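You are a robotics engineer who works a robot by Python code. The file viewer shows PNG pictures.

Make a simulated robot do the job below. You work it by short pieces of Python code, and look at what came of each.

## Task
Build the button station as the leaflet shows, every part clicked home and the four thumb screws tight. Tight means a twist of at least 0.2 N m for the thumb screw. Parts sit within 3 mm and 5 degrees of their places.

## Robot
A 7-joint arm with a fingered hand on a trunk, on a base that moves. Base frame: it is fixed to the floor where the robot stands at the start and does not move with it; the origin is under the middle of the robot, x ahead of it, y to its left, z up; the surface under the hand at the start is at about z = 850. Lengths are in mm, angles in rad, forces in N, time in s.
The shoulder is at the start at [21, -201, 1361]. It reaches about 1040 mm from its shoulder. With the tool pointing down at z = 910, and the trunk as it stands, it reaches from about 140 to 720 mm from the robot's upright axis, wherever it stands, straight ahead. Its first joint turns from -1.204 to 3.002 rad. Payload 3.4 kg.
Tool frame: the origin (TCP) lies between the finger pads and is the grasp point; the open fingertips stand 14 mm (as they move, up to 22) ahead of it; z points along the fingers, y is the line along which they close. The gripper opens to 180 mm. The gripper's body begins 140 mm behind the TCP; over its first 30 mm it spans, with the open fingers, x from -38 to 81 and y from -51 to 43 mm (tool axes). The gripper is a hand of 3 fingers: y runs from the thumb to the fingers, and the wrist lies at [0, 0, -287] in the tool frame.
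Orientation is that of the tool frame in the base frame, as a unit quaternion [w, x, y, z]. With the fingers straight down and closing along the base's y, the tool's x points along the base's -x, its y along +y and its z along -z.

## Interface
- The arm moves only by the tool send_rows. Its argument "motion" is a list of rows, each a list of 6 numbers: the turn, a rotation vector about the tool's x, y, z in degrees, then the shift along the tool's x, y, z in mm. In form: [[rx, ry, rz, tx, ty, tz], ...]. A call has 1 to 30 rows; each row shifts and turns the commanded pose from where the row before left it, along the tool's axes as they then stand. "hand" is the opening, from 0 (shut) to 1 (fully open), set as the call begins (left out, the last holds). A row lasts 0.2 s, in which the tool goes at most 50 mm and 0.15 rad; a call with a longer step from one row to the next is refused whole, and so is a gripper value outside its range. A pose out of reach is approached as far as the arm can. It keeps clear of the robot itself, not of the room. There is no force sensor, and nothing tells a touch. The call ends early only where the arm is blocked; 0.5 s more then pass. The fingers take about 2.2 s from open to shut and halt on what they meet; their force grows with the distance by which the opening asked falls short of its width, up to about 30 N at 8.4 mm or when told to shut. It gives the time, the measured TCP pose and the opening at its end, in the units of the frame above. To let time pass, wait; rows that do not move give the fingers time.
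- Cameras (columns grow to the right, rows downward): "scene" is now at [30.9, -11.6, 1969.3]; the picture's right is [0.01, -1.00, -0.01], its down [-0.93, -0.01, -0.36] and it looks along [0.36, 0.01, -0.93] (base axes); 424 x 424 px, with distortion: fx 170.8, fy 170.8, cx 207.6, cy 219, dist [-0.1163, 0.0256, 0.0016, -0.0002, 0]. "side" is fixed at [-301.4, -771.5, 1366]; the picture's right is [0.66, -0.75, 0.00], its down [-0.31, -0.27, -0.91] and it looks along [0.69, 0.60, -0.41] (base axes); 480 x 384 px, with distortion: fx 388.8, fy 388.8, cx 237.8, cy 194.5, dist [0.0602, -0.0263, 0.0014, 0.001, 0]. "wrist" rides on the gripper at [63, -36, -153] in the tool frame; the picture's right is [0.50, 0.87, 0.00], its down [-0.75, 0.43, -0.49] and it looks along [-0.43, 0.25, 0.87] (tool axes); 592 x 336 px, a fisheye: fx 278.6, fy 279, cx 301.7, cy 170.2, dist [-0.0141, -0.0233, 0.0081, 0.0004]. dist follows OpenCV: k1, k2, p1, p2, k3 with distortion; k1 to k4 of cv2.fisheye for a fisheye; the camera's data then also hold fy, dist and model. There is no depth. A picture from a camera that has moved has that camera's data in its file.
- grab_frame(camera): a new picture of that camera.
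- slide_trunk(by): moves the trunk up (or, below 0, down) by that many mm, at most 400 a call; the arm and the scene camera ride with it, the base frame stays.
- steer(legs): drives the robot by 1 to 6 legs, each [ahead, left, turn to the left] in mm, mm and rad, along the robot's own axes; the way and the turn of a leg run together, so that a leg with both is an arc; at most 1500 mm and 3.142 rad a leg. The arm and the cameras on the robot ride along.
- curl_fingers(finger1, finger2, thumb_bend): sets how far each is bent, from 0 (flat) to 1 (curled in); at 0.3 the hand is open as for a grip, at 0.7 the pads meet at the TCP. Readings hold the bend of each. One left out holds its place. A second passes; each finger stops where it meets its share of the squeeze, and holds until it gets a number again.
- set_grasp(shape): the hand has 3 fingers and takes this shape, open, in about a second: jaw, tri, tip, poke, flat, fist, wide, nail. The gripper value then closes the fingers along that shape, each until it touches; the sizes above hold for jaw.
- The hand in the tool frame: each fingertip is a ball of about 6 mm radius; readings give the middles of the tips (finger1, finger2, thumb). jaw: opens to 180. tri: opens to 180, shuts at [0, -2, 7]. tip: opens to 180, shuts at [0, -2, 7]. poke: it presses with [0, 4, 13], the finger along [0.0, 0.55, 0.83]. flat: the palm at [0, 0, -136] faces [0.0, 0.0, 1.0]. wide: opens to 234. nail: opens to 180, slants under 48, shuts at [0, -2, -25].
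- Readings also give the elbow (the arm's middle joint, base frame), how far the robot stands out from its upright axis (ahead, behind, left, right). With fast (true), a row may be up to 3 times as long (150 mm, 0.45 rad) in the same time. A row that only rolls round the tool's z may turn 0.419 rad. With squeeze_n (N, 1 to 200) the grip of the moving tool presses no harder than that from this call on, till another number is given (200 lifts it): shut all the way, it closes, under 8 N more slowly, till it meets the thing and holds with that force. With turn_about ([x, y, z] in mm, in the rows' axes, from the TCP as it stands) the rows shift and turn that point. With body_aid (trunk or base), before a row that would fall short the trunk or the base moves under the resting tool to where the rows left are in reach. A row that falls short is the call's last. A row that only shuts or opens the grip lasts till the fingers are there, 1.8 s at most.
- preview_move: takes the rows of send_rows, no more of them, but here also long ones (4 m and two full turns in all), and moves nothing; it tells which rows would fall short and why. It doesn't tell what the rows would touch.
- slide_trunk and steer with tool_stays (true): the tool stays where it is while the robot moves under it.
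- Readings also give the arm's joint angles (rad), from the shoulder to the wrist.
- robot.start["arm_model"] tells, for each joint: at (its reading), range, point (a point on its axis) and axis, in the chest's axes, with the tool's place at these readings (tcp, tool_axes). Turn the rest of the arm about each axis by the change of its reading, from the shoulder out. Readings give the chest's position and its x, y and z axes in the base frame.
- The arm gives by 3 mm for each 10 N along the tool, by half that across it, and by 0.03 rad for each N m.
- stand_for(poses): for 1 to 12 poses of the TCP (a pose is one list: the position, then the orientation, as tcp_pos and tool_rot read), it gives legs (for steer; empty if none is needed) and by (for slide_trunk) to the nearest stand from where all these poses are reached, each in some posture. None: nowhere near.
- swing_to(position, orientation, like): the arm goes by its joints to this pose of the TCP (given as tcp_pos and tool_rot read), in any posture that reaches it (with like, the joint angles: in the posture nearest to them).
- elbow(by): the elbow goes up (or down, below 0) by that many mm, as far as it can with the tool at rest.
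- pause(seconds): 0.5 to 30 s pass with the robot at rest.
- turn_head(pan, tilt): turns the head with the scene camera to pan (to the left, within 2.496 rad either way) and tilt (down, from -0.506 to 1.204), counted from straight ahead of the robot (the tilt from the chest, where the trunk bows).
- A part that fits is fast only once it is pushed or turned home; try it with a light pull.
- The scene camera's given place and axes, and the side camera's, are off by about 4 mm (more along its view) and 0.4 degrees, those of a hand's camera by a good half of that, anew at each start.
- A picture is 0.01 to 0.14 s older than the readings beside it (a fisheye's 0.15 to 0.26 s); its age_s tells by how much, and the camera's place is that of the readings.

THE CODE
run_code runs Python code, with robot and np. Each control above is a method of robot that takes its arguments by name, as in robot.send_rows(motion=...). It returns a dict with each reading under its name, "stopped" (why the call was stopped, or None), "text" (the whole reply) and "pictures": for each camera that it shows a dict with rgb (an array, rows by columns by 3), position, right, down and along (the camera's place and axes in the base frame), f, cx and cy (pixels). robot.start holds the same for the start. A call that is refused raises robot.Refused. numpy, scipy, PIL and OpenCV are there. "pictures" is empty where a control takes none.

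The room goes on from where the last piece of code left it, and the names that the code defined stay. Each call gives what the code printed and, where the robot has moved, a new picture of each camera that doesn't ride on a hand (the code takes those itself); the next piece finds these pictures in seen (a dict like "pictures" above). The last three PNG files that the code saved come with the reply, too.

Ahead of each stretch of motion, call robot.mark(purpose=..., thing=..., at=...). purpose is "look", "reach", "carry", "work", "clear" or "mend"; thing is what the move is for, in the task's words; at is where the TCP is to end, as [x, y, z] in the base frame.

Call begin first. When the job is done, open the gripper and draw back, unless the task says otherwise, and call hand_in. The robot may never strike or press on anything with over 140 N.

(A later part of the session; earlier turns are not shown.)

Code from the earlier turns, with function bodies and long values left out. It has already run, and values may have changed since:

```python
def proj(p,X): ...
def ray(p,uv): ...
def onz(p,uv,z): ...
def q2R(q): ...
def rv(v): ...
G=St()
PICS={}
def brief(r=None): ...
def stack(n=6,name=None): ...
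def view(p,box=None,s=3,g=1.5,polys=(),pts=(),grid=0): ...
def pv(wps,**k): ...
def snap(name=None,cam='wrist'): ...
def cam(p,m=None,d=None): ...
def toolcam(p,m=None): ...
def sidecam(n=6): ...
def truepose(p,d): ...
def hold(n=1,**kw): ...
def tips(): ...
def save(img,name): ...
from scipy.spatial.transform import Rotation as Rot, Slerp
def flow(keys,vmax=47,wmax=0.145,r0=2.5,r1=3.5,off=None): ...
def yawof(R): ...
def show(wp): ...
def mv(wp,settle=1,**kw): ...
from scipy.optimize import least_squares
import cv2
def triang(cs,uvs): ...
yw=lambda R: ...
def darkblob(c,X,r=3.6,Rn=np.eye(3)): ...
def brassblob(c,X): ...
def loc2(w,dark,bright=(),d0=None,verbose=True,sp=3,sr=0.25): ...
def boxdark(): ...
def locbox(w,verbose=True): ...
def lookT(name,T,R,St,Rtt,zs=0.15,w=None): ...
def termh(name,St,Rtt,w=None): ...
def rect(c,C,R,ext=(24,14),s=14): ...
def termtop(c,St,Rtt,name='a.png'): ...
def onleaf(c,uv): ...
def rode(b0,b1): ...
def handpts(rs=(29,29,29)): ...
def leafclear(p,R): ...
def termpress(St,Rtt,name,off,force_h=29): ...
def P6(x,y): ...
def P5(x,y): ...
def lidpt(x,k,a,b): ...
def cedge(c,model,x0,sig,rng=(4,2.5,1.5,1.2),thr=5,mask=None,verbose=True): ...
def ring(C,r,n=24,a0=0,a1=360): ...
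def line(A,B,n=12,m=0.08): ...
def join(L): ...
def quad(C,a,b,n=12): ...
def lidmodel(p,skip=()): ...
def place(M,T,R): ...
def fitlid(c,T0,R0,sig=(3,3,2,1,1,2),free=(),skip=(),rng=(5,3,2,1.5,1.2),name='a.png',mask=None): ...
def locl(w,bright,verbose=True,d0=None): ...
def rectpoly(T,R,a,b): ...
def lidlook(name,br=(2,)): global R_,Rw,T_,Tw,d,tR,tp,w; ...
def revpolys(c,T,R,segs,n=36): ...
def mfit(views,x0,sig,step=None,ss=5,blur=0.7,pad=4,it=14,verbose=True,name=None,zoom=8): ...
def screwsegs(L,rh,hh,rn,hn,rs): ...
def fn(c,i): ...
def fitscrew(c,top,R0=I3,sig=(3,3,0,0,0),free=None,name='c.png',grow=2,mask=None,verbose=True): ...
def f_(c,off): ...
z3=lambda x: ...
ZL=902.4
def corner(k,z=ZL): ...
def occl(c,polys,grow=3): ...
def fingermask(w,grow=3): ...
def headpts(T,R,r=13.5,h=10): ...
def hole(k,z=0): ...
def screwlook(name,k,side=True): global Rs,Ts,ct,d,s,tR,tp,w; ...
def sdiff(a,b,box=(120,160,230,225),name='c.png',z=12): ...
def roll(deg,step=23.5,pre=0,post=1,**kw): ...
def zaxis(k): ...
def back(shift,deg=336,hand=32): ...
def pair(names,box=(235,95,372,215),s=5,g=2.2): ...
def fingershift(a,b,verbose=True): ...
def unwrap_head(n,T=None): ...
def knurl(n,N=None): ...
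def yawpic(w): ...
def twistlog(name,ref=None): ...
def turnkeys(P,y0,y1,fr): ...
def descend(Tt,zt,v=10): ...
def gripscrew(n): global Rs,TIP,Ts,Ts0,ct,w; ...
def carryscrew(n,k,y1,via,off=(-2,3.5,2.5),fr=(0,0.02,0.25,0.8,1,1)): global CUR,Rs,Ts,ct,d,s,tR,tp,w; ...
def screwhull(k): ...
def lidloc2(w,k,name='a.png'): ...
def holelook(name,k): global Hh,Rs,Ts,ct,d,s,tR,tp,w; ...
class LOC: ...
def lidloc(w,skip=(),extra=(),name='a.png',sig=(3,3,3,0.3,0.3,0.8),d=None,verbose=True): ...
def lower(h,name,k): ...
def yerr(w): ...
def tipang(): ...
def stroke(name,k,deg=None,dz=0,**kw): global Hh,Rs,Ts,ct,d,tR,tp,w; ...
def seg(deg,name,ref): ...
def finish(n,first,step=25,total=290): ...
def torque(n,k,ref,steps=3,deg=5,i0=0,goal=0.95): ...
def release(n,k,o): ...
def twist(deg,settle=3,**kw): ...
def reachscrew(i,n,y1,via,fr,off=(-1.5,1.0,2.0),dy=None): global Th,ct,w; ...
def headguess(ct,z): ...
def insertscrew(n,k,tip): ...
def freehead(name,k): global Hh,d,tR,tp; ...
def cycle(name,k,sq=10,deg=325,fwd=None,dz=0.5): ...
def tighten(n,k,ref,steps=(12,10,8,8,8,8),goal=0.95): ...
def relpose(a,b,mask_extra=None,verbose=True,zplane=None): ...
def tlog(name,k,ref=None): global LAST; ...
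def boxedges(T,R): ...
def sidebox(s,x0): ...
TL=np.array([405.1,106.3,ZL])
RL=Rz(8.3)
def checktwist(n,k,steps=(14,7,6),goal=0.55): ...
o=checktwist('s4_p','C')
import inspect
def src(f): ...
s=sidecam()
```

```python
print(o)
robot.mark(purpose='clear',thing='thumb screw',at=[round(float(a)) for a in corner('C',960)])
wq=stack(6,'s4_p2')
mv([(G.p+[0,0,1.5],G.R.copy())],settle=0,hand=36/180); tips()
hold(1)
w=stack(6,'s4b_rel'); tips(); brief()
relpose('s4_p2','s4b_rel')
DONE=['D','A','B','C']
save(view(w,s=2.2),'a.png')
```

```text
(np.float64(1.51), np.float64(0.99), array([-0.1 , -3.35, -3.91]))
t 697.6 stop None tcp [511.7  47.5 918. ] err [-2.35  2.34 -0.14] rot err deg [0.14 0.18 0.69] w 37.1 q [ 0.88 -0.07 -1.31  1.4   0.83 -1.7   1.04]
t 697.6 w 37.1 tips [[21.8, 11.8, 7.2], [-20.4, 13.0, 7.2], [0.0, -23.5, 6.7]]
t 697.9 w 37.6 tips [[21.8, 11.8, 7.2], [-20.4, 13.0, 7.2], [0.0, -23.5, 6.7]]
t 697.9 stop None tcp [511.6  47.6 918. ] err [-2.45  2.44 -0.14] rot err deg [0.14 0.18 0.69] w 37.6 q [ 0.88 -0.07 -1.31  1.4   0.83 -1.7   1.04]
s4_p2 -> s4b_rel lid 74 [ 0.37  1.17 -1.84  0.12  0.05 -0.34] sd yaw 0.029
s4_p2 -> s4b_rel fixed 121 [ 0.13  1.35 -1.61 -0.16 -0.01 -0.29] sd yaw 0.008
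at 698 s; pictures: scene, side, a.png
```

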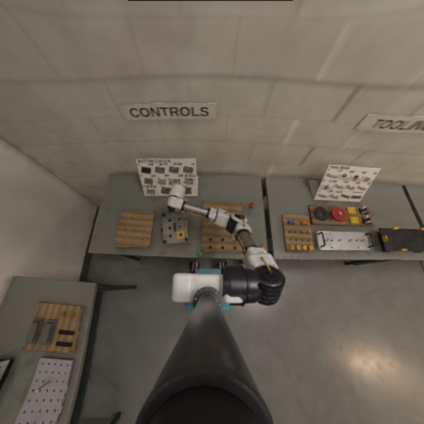

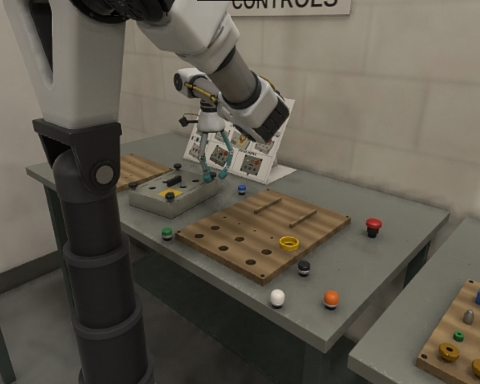

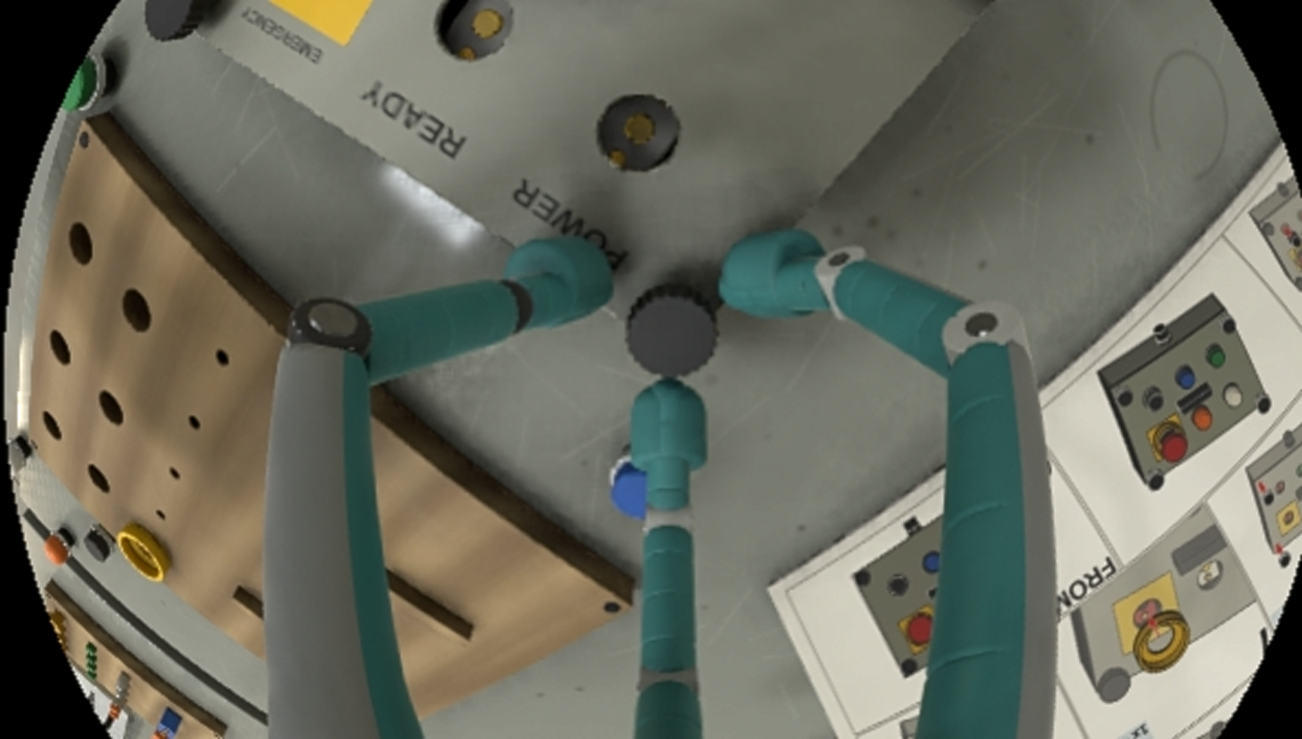

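```python
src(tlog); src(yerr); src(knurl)
def line(n):
    w=PICS[n]; cy=yawof(w['cmd'][1]); ry=yawof(w['R'])
    try: k=knurl(n,24)[0]
    except Exception as e: k=np.nan
    print(n,'cmd yaw',round(cy,2),'read-cmd',round((ry-cy+180)%360-180,2),'pos err',(w['tcp']-w['cmd'][0]).round(1),'knurl',round(k,1), 't',w.get('t'))
for n in ['s1_o','s1_k0','s1_k1','s1_k2','s1_k3','s1_k4','s1_k5','s2_k0','s2_k1','s2_rel','s2_m0','s2_m1','s2_m2','s2_m3','s2_m4','s2_m5','s2_n0','s2_n1','s2_n2','s2_n3','s3_m_o','s3_m0','s3_m1','s3_m2','s3_m3','s3b_rel','s4_t5_o','s4_f0','s4_f1','s4_f2','s4_k1','s4_k2','s4_k3','s4_k4','s4_rel','s4_n_o','s4_n_o2','s4_p0','s4_p1','s4_p2','s4b_rel']: line(n)
for a,b in [('s4_n_o2','s4_p0'),('s4_p1','s4_p2'),('s4_p1','s4b_rel'),('s3_m3','s3b_rel'),('s1_k4','s1_k5'),('s2_n2','s2_n3')]: relpose(a,b)
print(PICS['s4_p1'].keys())
```

```text
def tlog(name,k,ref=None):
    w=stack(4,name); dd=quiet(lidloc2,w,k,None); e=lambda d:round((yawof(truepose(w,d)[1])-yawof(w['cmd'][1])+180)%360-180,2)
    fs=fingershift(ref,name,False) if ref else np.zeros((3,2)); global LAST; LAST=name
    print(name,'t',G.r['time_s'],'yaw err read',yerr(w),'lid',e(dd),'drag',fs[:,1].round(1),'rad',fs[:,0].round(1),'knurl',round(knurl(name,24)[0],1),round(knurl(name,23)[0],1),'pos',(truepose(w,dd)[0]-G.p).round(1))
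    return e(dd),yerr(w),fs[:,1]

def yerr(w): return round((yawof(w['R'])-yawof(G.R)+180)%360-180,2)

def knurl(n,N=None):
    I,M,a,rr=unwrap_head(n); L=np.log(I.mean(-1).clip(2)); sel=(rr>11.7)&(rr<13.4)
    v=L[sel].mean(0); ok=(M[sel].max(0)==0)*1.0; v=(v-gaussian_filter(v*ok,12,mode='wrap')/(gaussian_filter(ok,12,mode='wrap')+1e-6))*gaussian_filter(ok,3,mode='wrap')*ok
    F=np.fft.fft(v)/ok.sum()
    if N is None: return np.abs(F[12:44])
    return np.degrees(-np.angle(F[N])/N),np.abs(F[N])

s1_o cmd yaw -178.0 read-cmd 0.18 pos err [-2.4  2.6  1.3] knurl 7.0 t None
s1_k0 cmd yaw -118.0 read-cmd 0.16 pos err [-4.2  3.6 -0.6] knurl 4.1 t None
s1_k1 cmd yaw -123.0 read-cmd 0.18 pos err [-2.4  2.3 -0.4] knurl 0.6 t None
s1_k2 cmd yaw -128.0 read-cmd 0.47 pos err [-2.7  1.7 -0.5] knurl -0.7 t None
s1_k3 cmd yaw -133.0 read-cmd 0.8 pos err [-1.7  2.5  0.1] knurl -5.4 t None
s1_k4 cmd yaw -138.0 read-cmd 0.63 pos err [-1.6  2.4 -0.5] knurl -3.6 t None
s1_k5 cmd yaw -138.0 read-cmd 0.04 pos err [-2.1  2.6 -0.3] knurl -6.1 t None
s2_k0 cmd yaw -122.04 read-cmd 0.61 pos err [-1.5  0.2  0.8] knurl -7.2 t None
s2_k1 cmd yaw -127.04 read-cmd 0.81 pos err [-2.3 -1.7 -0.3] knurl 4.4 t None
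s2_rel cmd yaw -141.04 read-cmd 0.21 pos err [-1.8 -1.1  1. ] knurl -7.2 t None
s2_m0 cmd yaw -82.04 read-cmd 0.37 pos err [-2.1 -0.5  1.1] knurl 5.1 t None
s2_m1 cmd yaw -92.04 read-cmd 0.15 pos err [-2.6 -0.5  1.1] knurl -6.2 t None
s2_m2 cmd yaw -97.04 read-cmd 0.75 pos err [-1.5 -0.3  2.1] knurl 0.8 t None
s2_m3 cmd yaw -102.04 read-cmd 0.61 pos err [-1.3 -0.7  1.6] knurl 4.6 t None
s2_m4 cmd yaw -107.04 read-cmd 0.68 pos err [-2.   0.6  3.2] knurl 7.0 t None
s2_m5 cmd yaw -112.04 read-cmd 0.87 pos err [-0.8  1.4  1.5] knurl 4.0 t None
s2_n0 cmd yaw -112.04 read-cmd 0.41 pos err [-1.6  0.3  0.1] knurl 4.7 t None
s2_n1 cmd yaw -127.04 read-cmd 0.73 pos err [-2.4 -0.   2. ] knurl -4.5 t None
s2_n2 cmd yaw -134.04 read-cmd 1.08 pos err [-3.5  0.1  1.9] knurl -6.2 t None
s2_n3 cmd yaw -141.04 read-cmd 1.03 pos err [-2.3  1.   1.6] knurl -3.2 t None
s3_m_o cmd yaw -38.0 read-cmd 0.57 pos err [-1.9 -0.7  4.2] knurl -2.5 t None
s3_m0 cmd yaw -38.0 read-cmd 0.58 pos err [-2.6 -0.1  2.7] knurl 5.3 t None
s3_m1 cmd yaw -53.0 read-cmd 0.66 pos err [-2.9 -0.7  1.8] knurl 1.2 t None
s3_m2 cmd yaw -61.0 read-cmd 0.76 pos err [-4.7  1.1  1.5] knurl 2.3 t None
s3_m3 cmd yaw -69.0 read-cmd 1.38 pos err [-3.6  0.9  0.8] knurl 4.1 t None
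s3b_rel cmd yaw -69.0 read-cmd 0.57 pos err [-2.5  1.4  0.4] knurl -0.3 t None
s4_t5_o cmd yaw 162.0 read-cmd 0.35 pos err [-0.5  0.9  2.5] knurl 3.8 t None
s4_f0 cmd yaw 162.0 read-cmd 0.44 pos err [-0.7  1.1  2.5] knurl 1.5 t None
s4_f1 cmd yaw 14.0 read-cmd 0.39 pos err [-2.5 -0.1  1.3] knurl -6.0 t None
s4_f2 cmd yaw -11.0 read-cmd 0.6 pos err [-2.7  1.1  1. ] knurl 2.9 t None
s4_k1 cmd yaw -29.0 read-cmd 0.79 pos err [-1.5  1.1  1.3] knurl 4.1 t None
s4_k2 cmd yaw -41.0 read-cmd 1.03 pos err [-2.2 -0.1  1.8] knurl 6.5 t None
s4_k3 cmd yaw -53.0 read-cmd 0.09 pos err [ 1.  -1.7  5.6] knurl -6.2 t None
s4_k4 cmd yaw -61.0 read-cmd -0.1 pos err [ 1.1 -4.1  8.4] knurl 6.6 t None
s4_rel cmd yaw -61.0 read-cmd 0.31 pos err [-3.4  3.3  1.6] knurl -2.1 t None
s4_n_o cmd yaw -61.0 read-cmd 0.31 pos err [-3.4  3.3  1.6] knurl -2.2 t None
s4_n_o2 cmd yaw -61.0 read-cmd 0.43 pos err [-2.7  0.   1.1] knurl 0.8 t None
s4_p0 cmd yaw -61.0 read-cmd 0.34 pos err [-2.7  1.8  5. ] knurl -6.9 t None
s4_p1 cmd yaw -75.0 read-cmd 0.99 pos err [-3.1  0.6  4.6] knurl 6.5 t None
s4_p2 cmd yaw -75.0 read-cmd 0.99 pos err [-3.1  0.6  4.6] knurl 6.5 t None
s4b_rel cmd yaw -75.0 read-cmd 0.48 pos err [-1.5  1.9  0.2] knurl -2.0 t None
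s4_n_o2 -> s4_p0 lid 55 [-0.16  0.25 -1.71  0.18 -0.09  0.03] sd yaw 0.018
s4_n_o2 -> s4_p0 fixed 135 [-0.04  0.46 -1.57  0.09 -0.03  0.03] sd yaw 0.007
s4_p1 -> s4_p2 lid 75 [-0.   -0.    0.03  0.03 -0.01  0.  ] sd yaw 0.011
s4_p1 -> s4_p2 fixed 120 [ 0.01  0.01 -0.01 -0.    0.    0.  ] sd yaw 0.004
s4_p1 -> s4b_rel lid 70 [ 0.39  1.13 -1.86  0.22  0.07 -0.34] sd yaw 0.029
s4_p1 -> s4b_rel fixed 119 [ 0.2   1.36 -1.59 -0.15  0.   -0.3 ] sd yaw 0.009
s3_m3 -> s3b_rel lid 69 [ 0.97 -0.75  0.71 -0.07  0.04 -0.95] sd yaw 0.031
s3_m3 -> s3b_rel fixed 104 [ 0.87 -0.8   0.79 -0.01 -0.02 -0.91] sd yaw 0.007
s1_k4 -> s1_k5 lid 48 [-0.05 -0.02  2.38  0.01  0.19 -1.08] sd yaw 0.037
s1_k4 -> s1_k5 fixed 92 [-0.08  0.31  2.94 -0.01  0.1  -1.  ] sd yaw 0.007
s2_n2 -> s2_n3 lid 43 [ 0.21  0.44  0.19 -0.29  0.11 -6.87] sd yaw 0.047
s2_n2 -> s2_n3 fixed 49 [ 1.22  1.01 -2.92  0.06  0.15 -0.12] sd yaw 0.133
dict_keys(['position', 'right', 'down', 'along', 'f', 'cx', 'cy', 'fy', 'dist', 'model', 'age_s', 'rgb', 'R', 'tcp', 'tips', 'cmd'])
at 698 s; pictures: none, as the robot has not moved
```

```python
def relwarp(a,b,verbose=True):
    """lag change (deg) between two wrist pictures, from fixed surroundings; B is warped into A first"""
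    A,B=PICS[a],PICS[b]
    dA=np.r_[A['cmd'][0]+np.array([-2.3,1.5,2.5])-A['tcp'],Rot.from_matrix(A['cmd'][1]@A['R'].T).as_rotvec(degrees=True)]
    dB=np.r_[B['cmd'][0]+np.array([-2.3,1.5,2.5])-B['tcp']+(B['tcp']-B['cmd'][0])-(A['tcp']-A['cmd'][0]),Rot.from_matrix(B['cmd'][1]@B['R'].T).as_rotvec(degrees=True)]
    ca=cam(A,None,dA); ga=cv2.cvtColor(A['rgb'],cv2.COLOR_RGB2GRAY); gb=cv2.cvtColor(B['rgb'],cv2.COLOR_RGB2GRAY)
    yy,xx=np.mgrid[:336,:592]; U=np.c_[xx.ravel(),yy.ravel()].astype(float); dr=ray(ca,U)
    def world(dr):
        t=(860-ca['position'][2])/np.minimum(dr[:,2],-0.15); X=ca['position']+dr*t[:,None]
        onb=(X[:,0]>235)&(X[:,0]<610)&(((X[:,1]<-75)&(X[:,1]>-370))|((X[:,1]>255)&(X[:,1]<480)))
        z=np.where(onb,871.8,852.4); t=(z-ca['position'][2])/np.minimum(dr[:,2],-0.15); return ca['position']+dr*t[:,None]
    X=world(dr); x=np.zeros(6)
    for it in range(3):
        def camB(x):
            return cam(B,None,np.r_[dB[:3]+x[:3],Rot.from_matrix(rv(np.radians(x[3:]))@rv(np.radians(dB[3:]))).as_rotvec(degrees=True)])
        uv=proj(camB(x),X).astype(np.float32); mx,my=uv[:,0].reshape(336,592),uv[:,1].reshape(336,592)
        gw=cv2.remap(gb,mx,my,cv2.INTER_CUBIC); mb=cv2.remap((~fingermask(B,8)&(np.hypot(xx-302,yy-170)<280)).astype(np.uint8),mx,my,cv2.INTER_NEAREST)>0
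        L=(onz(ca,U,ZL)-TL)@RL; near=((np.abs(L[:,0])<150)&(np.abs(L[:,1])<130)).reshape(336,592)
        m=mb&~fingermask(A,8)&(np.hypot(xx-302,yy-170)<280)&~near&(dr[:,2]<-0.2).reshape(336,592); m=cv2.erode(m.astype(np.uint8),np.ones((9,9)))
        gw=np.clip(gw*(np.median(ga[m>0])/np.median(gw[m>0])),0,255).astype(np.uint8)
        p=cv2.goodFeaturesToTrack(ga,300,0.005,5,mask=m); q,st,_=cv2.calcOpticalFlowPyrLK(ga,gw,p,None,winSize=(11,11),maxLevel=2,criteria=(3,50,0.001)); p=p[st[:,0]>0,0]; q=q[st[:,0]>0,0]
        Xp=world(ray(ca,p)); qb=proj(camB(x),world(ray(ca,q)))
        s=least_squares(lambda y:np.r_[((proj(camB(y),Xp)-qb)/0.15).ravel(),y[:3]/3,y[3:5]/0.3],x,loss='cauchy'); x=s.x
    e=np.linalg.norm(proj(camB(x),Xp)-qb,axis=1)
    if verbose: print(a,'->',b,'n',len(p),'med',np.median(e).round(2),x.round(2))
    return x[5]
tot=0
ch=['s4_f1','s4_f2','s4_k1','s4_k2','s4_k3','s4_k4','s4_rel','s4_n_o2','s4_p0','s4_p1','s4b_rel']
for a,b in zip(ch,ch[1:]):
    tot+=relwarp(a,b); print('   lag rel f1 at',b,round(tot,2))
for a,b in [('s4_k2','s4b_rel'),('s4_k2','s4_p1'),('s4_k2','s4_rel'),('s4_f1','s4_k2'),('s4_rel','s4b_rel'),('s4_p0','s4b_rel')]: relwarp(a,b)
for ch in (['s1_k0','s1_k1','s1_k2','s1_k3','s1_k4','s1_k5'],['s3_m_o','s3_m0','s3_m1','s3_m2','s3_m3','s3b_rel'],['s2_rel','s2_n3'],['s2_n0','s2_n1','s2_n2','s2_n3']):
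    tot=0
    for a,b in zip(ch,ch[1:]):
        try: tot+=relwarp(a,b); print('   lag at',b,round(tot,2))
        except Exception as e: print(a,b,e)
```

```text
s4_f1 -> s4_f2 n 45 med 4.13 [-0.4  -2.48 -2.13  0.21 -0.65 -0.24]
   lag rel f1 at s4_f2 -0.24
s4_f2 -> s4_k1 n 85 med 2.79 [-2.24 -1.77 -1.05  0.53 -0.23  0.77]
   lag rel f1 at s4_k1 0.52
s4_k1 -> s4_k2 n 101 med 1.02 [0.64 2.96 0.96 0.02 0.43 0.25]
   lag rel f1 at s4_k2 0.78
s4_k2 -> s4_k3 n 134 med 2.08 [-1.46  2.04  1.23  0.08 -0.21 -0.73]
   lag rel f1 at s4_k3 0.05
s4_k3 -> s4_k4 n 193 med 0.67 [ 0.64 -1.63  1.49  0.01 -0.76 -0.19]
   lag rel f1 at s4_k4 -0.14
s4_k4 -> s4_rel n 194 med 0.83 [ 0.26 -0.84 -0.28  0.26  0.49  0.58]
   lag rel f1 at s4_rel 0.44
s4_rel -> s4_n_o2 n 252 med 1.3 [-0.6   3.15  1.78  0.23  0.22  0.15]
   lag rel f1 at s4_n_o2 0.59
s4_n_o2 -> s4_p0 n 253 med 0.23 [ 0.03 -1.27 -0.87  0.1   0.05  0.03]
   lag rel f1 at s4_p0 0.61
s4_p0 -> s4_p1 n 152 med 1.49 [1.07 1.64 1.25 0.18 0.25 0.56]
   lag rel f1 at s4_p1 1.18
s4_p1 -> s4b_rel n 222 med 0.4 [-1.5   0.08  1.21 -0.16  0.   -0.26]
   lag rel f1 at s4b_rel 0.92
s4_k2 -> s4b_rel n 37 med 3.88 [-0.67  1.78  2.64  0.09 -0.08 -0.12]
s4_k2 -> s4_p1 n 40 med 2.56 [ 0.1   0.73  2.69  0.79 -0.2   0.35]
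s4_k2 -> s4_rel n 85 med 1.62 [ 1.54  0.21  2.15  0.23 -0.02 -0.61]
s4_f1 -> s4_k2 n 53 med 3.55 [ 0.62  5.02  2.1   0.28  1.24 -0.83]
s4_rel -> s4b_rel n 182 med 2.12 [-2.17  2.06  1.47  0.15  0.19  0.58]
s4_p0 -> s4b_rel n 150 med 1.65 [-1.76  1.13  2.55  0.08 -0.02  0.49]
s1_k0 -> s1_k1 n 171 med 0.81 [-1.11  0.47  0.27  0.27 -0.14  0.07]
   lag at s1_k1 0.07
s1_k1 -> s1_k2 n 174 med 0.33 [-0.51 -1.15 -0.54  0.26 -0.44  1.31]
   lag at s1_k2 1.38
s1_k2 -> s1_k3 n 194 med 0.88 [-1.1   0.17  0.33  0.09 -0.18 -0.12]
   lag at s1_k3 1.26
s1_k3 -> s1_k4 n 182 med 0.67 [ 0.77 -0.17  1.34  0.24 -0.42  0.35]
   lag at s1_k4 1.61
s1_k4 -> s1_k5 n 213 med 0.34 [ 0.01  0.26  2.83  0.05 -0.03 -0.98]
   lag at s1_k5 0.63
s3_m_o -> s3_m0 n 281 med 0.37 [-0.08 -0.45 -0.76  0.05  0.04  0.  ]
   lag at s3_m0 0.0
s3_m0 -> s3_m1 n 151 med 1.41 [ 1.6   0.1   0.36  0.23 -0.01 -0.04]
   lag at s3_m1 -0.04
s3_m1 -> s3_m2 n 177 med 0.8 [ 0.39  0.27  0.28 -0.3   0.16  0.18]
   lag at s3_m2 0.14
s3_m2 -> s3_m3 n 192 med 0.6 [-1.15  0.47  0.75  0.06  0.17  0.8 ]
   lag at s3_m3 0.94
s3_m3 -> s3b_rel n 247 med 0.26 [-0.42 -1.34  1.27  0.01 -0.05 -0.9 ]
   lag at s3b_rel 0.04
s2_rel -> s2_n3 n 201 med 0.44 [ 0.18 -1.46 -1.21 -0.06 -0.14  0.87]
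   lag at s2_n3 0.87
s2_n0 -> s2_n1 n 77 med 2.98 [-0.22 -0.7  -1.68  0.29 -0.11  0.4 ]
   lag at s2_n1 0.4
s2_n1 -> s2_n2 n 128 med 0.78 [ 1.9   0.83  0.62 -0.15 -0.    0.32]
   lag at s2_n2 0.72
s2_n2 -> s2_n3 n 115 med 0.5 [-0.89 -0.59  0.16  0.09  0.3   0.07]
   lag at s2_n3 0.8
at 698 s; pictures: none, as the robot has not moved
```

```python
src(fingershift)
for ref,ns in [('s1_k0',['s1_k1','s1_k2','s1_k3','s1_k4']),('s2_m0',['s2_m1','s2_m2','s2_m3','s2_m4','s2_m5']),('s2_n0',['s2_n1','s2_n2','s2_n3']),('s3_m0',['s3_m1','s3_m2','s3_m3']),('s4_f0',['s4_f1','s4_f2','s4_k1','s4_k2','s4_k3']),('s4_p0',['s4_p1'])]:
    for n in ns: print(ref,n,round(yawof(PICS[n]['cmd'][1])-yawof(PICS[ref]['cmd'][1]),1),fingershift(ref,n,False).round(1).tolist())
save(pair(['s2_n0','s2_n3'],s=5),'a.png'); save(pair(['s3_m0','s3_m3'],s=5),'b.png'); save(pair(['s4_p0','s4_p1'],s=5),'c.png')
for r in G.log[-420:]:
    if 430<r['time_s']<520: pass
i0=[i for i,r in enumerate(G.log) if abs(yawof(q2R(r['tool_rot']))+141)<3 and r['tcp_pos'][0]<350]
for i in i0: r=G.log[i]; print(i,r['time_s'],r['tcp_pos'],round(yawof(q2R(r['tool_rot'])),2),r['gripper_width'])
```

```text
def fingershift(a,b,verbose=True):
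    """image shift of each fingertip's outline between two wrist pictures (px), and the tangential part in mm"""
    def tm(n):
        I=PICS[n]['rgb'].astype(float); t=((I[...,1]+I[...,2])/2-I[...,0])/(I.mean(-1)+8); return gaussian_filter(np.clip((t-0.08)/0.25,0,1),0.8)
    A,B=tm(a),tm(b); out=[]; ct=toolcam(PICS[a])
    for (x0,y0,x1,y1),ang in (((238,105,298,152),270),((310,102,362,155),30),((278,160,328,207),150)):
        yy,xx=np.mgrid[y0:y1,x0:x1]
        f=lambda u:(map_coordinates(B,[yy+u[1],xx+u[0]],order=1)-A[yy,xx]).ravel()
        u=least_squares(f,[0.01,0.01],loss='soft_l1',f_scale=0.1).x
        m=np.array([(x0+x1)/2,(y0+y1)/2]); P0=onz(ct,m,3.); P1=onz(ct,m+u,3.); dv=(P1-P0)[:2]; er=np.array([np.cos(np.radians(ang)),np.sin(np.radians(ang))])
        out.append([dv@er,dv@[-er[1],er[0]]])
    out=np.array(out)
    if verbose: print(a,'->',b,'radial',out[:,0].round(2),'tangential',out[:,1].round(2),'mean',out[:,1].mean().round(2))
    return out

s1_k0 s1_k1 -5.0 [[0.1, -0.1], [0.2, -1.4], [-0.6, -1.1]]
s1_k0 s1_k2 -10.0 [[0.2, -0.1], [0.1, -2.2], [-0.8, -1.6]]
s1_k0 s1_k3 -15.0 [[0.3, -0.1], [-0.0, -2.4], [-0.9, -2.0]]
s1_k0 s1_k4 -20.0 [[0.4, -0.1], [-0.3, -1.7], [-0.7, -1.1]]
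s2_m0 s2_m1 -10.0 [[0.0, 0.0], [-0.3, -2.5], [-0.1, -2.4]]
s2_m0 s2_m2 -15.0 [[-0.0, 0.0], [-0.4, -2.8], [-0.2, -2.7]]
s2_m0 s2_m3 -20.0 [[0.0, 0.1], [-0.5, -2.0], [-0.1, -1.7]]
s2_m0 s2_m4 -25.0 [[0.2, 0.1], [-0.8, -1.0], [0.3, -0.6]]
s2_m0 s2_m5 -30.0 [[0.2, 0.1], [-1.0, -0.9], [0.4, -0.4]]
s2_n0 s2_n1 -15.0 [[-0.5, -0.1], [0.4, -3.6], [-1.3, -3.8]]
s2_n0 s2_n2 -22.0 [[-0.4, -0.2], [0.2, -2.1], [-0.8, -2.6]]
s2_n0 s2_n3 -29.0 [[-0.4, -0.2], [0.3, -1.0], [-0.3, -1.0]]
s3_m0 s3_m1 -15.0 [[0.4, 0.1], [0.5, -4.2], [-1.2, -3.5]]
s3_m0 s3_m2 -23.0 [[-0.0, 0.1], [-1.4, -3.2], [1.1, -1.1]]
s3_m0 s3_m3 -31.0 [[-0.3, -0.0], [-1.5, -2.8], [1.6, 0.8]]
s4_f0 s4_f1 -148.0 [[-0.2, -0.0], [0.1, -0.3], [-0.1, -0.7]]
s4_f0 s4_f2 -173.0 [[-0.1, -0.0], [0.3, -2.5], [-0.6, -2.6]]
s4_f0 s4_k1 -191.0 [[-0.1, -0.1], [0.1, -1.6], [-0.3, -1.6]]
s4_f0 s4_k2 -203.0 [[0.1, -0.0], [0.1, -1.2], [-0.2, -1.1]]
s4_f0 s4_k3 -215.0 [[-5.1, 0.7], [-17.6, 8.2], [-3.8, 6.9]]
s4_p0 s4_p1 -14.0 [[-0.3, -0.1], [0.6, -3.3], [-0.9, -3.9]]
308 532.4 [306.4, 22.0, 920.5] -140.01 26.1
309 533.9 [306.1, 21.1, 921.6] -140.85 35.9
at 698 s; pictures: a.png, b.png, c.png
```

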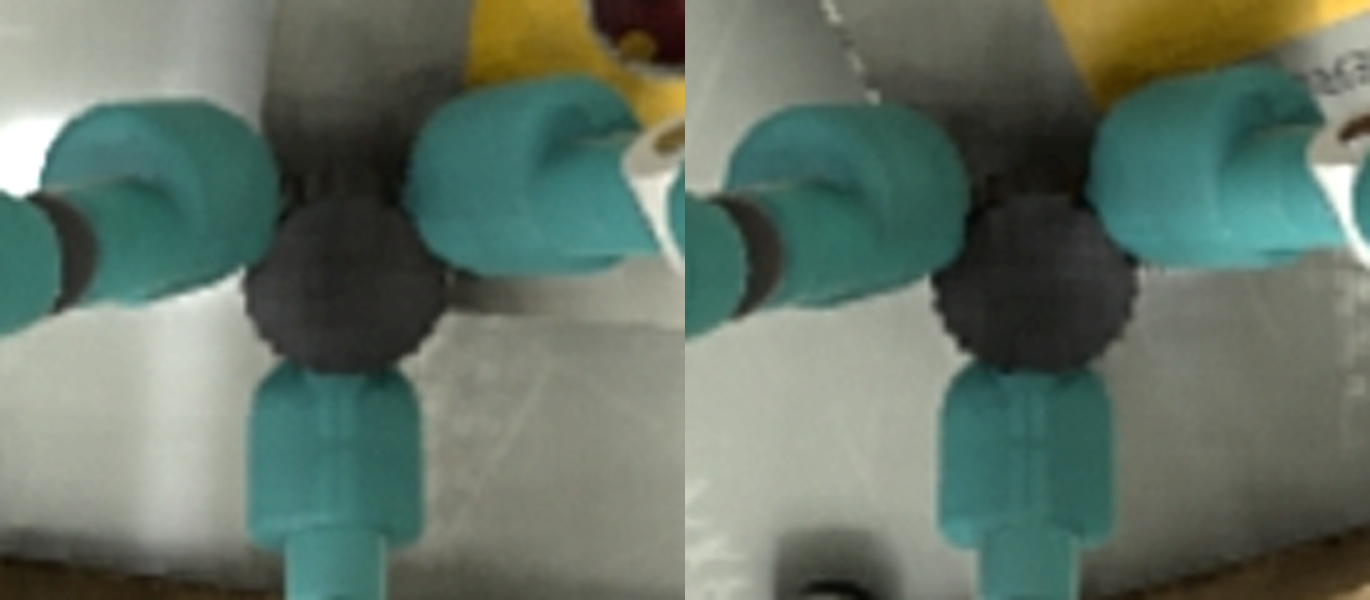

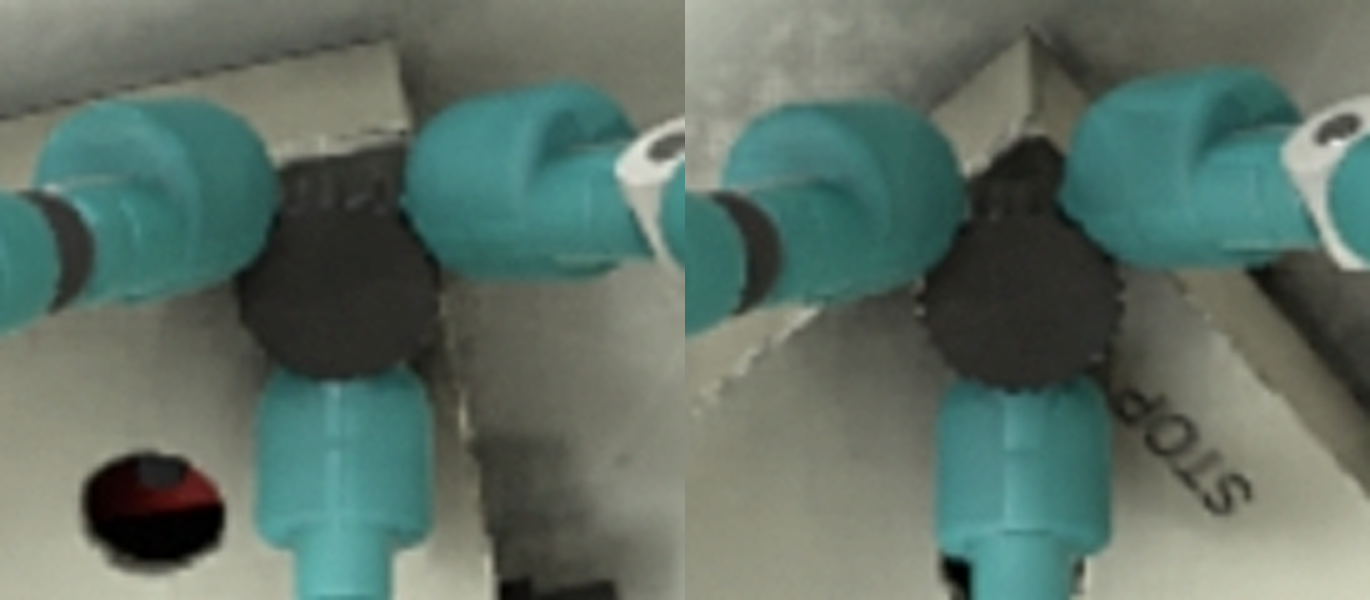

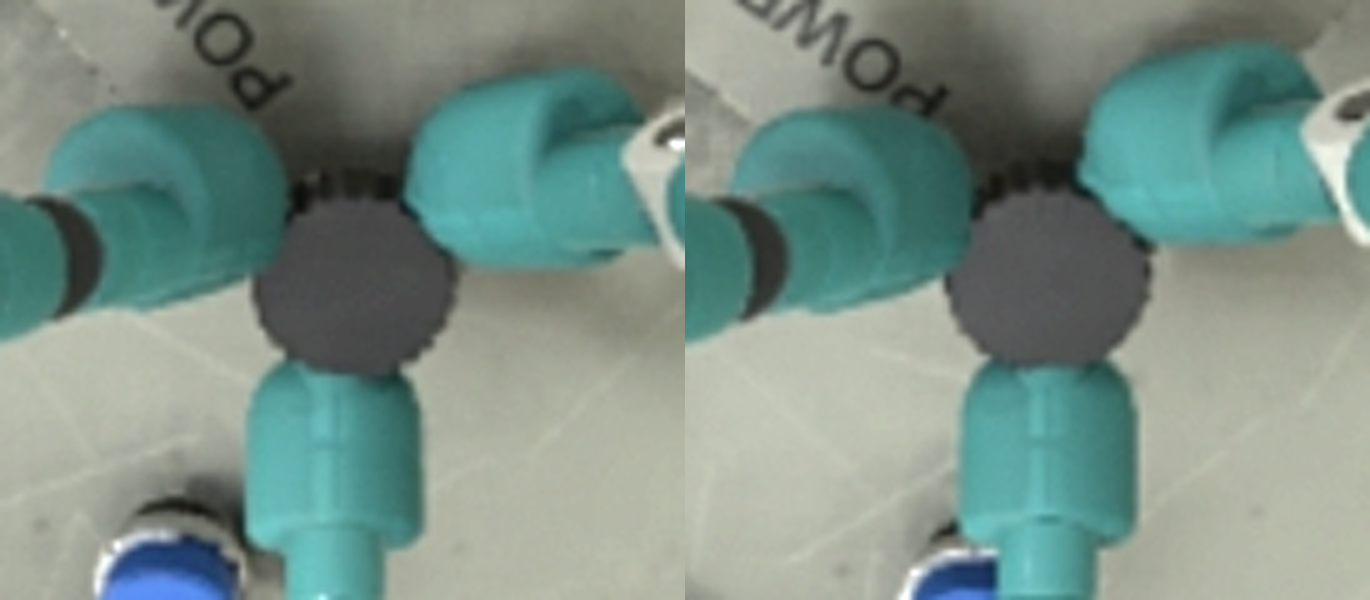

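```python
robot.mark(purpose='work',thing='thumb screw',at=[round(float(a)) for a in corner('C',918)])
hold(1,hand=8/180,squeeze_n=28); tips()
mv([(G.p-[0,0,1.5],G.R.copy())],settle=1)
o0=tlog('s4_q0','C')
twist(16,settle=0); twist(5,settle=4); o=tlog('s4_q1','C','s4_q0'); tips()
save(pair(['s4_q0',LAST]),'b.png')
```

```text
t 699.6 w 25.0 tips [[15.3, 8.2, 6.9], [-13.4, 7.2, 5.4], [0.8, -13.9, 4.5]]
t 700.1 stop None tcp [512.2  47.9 917.8] err [-1.85  2.74  1.16] rot err deg [0.23 0.11 0.53] w 24.9 q [ 0.87 -0.06 -1.31  1.41  0.83 -1.69  1.05]
Traceback (most recent call last):
  File "code186", line 8, in cedge
    P,Tn=model(x); uv=proj(c,P); t=proj(c,P+0.1*Tn)-uv; t/=np.linalg.norm(t,axis=1)[:,None]+1e-12; n=np.c_[-t[:,1],t[:,0]]
         ~~~~~^^^
  File "code236", line 11, in model
    Q=Rot.from_rotvec(x[3:],degrees=True).as_matrix(); return place(lidmodel(LID,skip),tp+Q.T@(TL-tp-x[:3]),Q.T@RL)
                                                                    ~~~~~~~~^^^^^^^^^^
  File "code186", line 30, in lidmodel
    L+=quad((-p['bu'],-p['bv'],0),p['ys'],p['ys'])+quad((0,0,0),p['eu'],p['ev'],20)
       ~~~~^^^^^^^^^^^^^^^^^^^^^^^^^^^^^^^^^^^^^^^
  File "code186", line 27, in quad
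    C=np.array(C,float); K=[C+[i*a,j*b,0] for i,j in((1,1),(-1,1),(-1,-1),(1,-1))]; return [line(K[i],K[(i+1)%4],n) for i in range(4)]
                                                                                            ~~~~^^^^^^^^^^^^^^^^^^^
TypeError: line() takes 1 positional argument but 3 were given
at 700 s; pictures: scene, side
```

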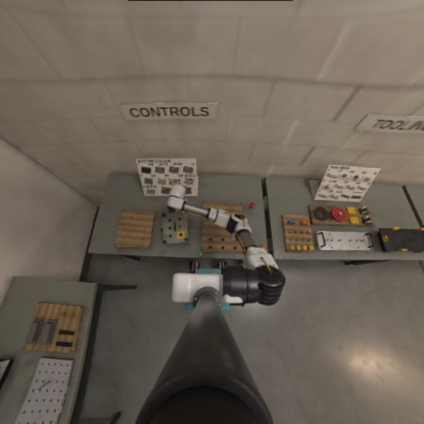

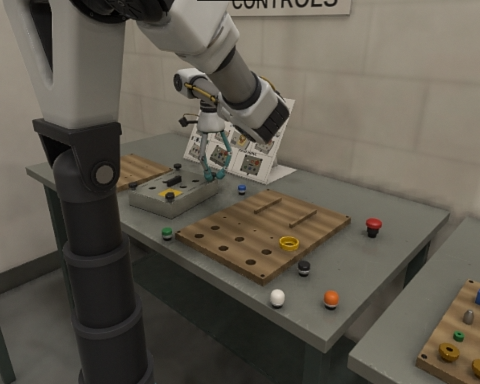

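```python
def line(A,B,n=12,m=0.08):
    A=np.array(A,float);B=np.array(B,float); t=np.linspace(m,1-m,n); return A+t[:,None]*(B-A),np.tile((B-A)/np.linalg.norm(B-A),(n,1))
o0=tlog('s4_q0','C')
relpose('s4b_rel','s4_q0')
twist(21,settle=4); o=tlog('s4_q1','C','s4_q0'); tips()
save(pair(['s4_q0',LAST]),'b.png')
```

```text
s4_q0 t 700.1 yaw err read 0.55 lid 0.96 drag [0. 0. 0.] rad [0. 0. 0.] knurl 6.0 -4.2 pos [-3.9  3.1  3.1]
s4b_rel -> s4_q0 lid 71 [-0.3   0.03 -0.85  0.22  0.03 -0.11] sd yaw 0.029
s4b_rel -> s4_q0 fixed 121 [-0.32  0.2  -0.75  0.06 -0.03 -0.08] sd yaw 0.006
s4_q1 t 702.5 yaw err read 0.48 lid 0.92 drag [-0.1 -5.4 -4.9] rad [ 0.1  0.6 -2. ] knurl 0.1 6.7 pos [-3.6  1.8  3. ]
t 702.5 w 24.9 tips [[18.5, 3.8, 6.6], [-10.3, 10.8, 5.9], [0.8, -13.9, 4.5]]
at 703 s; pictures: scene, side, b.png
```

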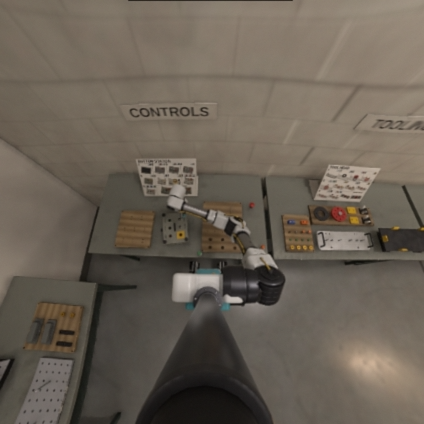

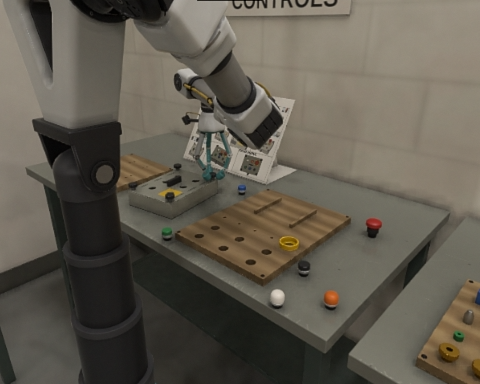

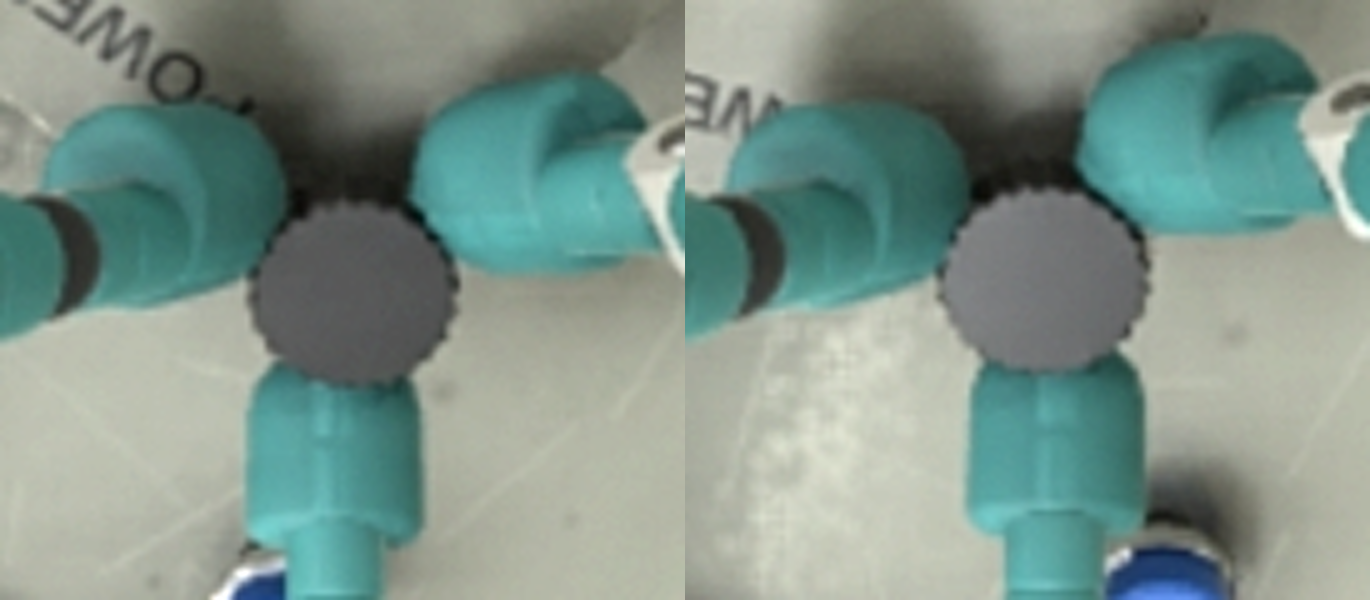

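```python
twist(7,settle=4); o=tlog('s4_q2','C','s4_q0'); tips()
relpose('s4_q1','s4_q2')
save(pair(['s4_q1',LAST]),'b.png')
```

```text
s4_q2 t 704.4 yaw err read 0.7 lid 1.6 drag [-0.2 -5.  -3.1] rad [ 0.3  0.4 -1.6] knurl -0.2 3.9 pos [-3.5  2.4  2.8]
t 704.4 w 12.1 tips [[-13.0, 10.2, -3.0], [7.8, -26.9, -10.9], [-0.2, 6.4, -4.4]]
s4_q1 -> s4_q2 lid 77 [ 0.25  0.96  1.59  1.27 -0.18 -6.11] sd yaw 0.036
s4_q1 -> s4_q2 fixed 83 [ 0.94 -1.95  5.83 -2.88 -1.14 -5.09] sd yaw 0.023
at 704 s; pictures: scene, side, b.png
```

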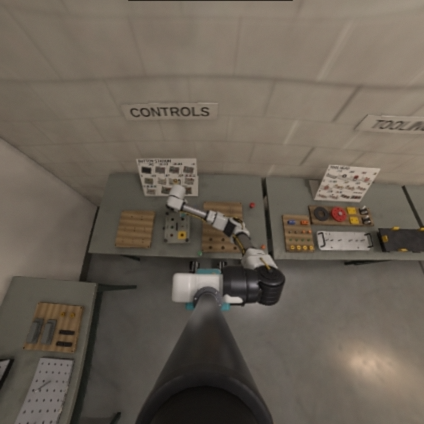

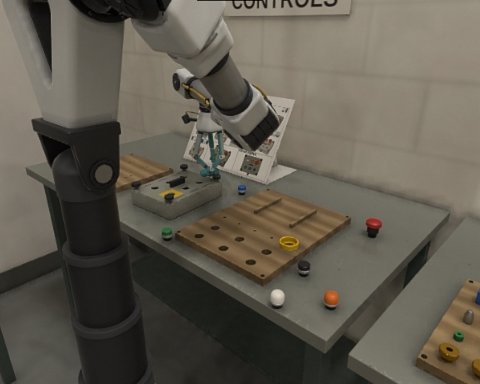

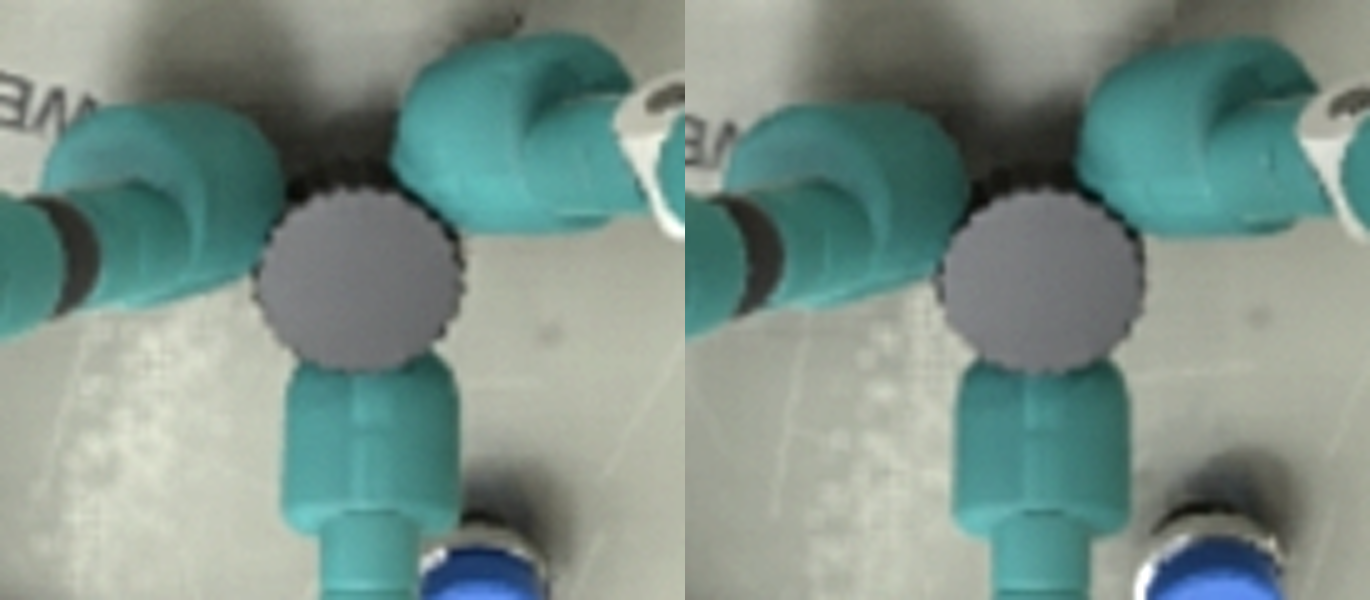

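```python
w=stack(6,'s4_q3'); print(w['tips'], w['tcp'], G.p, yawof(w['R']),yawof(G.R)); save(view(w,s=2.4),'a.png')
s=sidecam(); PICS['side_q3']=s; save(view(s,(110,120,280,230),s=8),'b.png')
sc=snap(cam='scene'); save(view(sc,(130,170,250,270),s=9),'c.png')
```

```text
[[-13.   10.2  -3. ]
 [  7.8 -26.9 -10.9]
 [ -0.2   6.4  -4.4]] [511.91  50.21 918.23] [514.05  45.16 916.64] -102.30107826795448 -103.00000000000004
at 704 s; pictures: a.png, b.png, c.png
```

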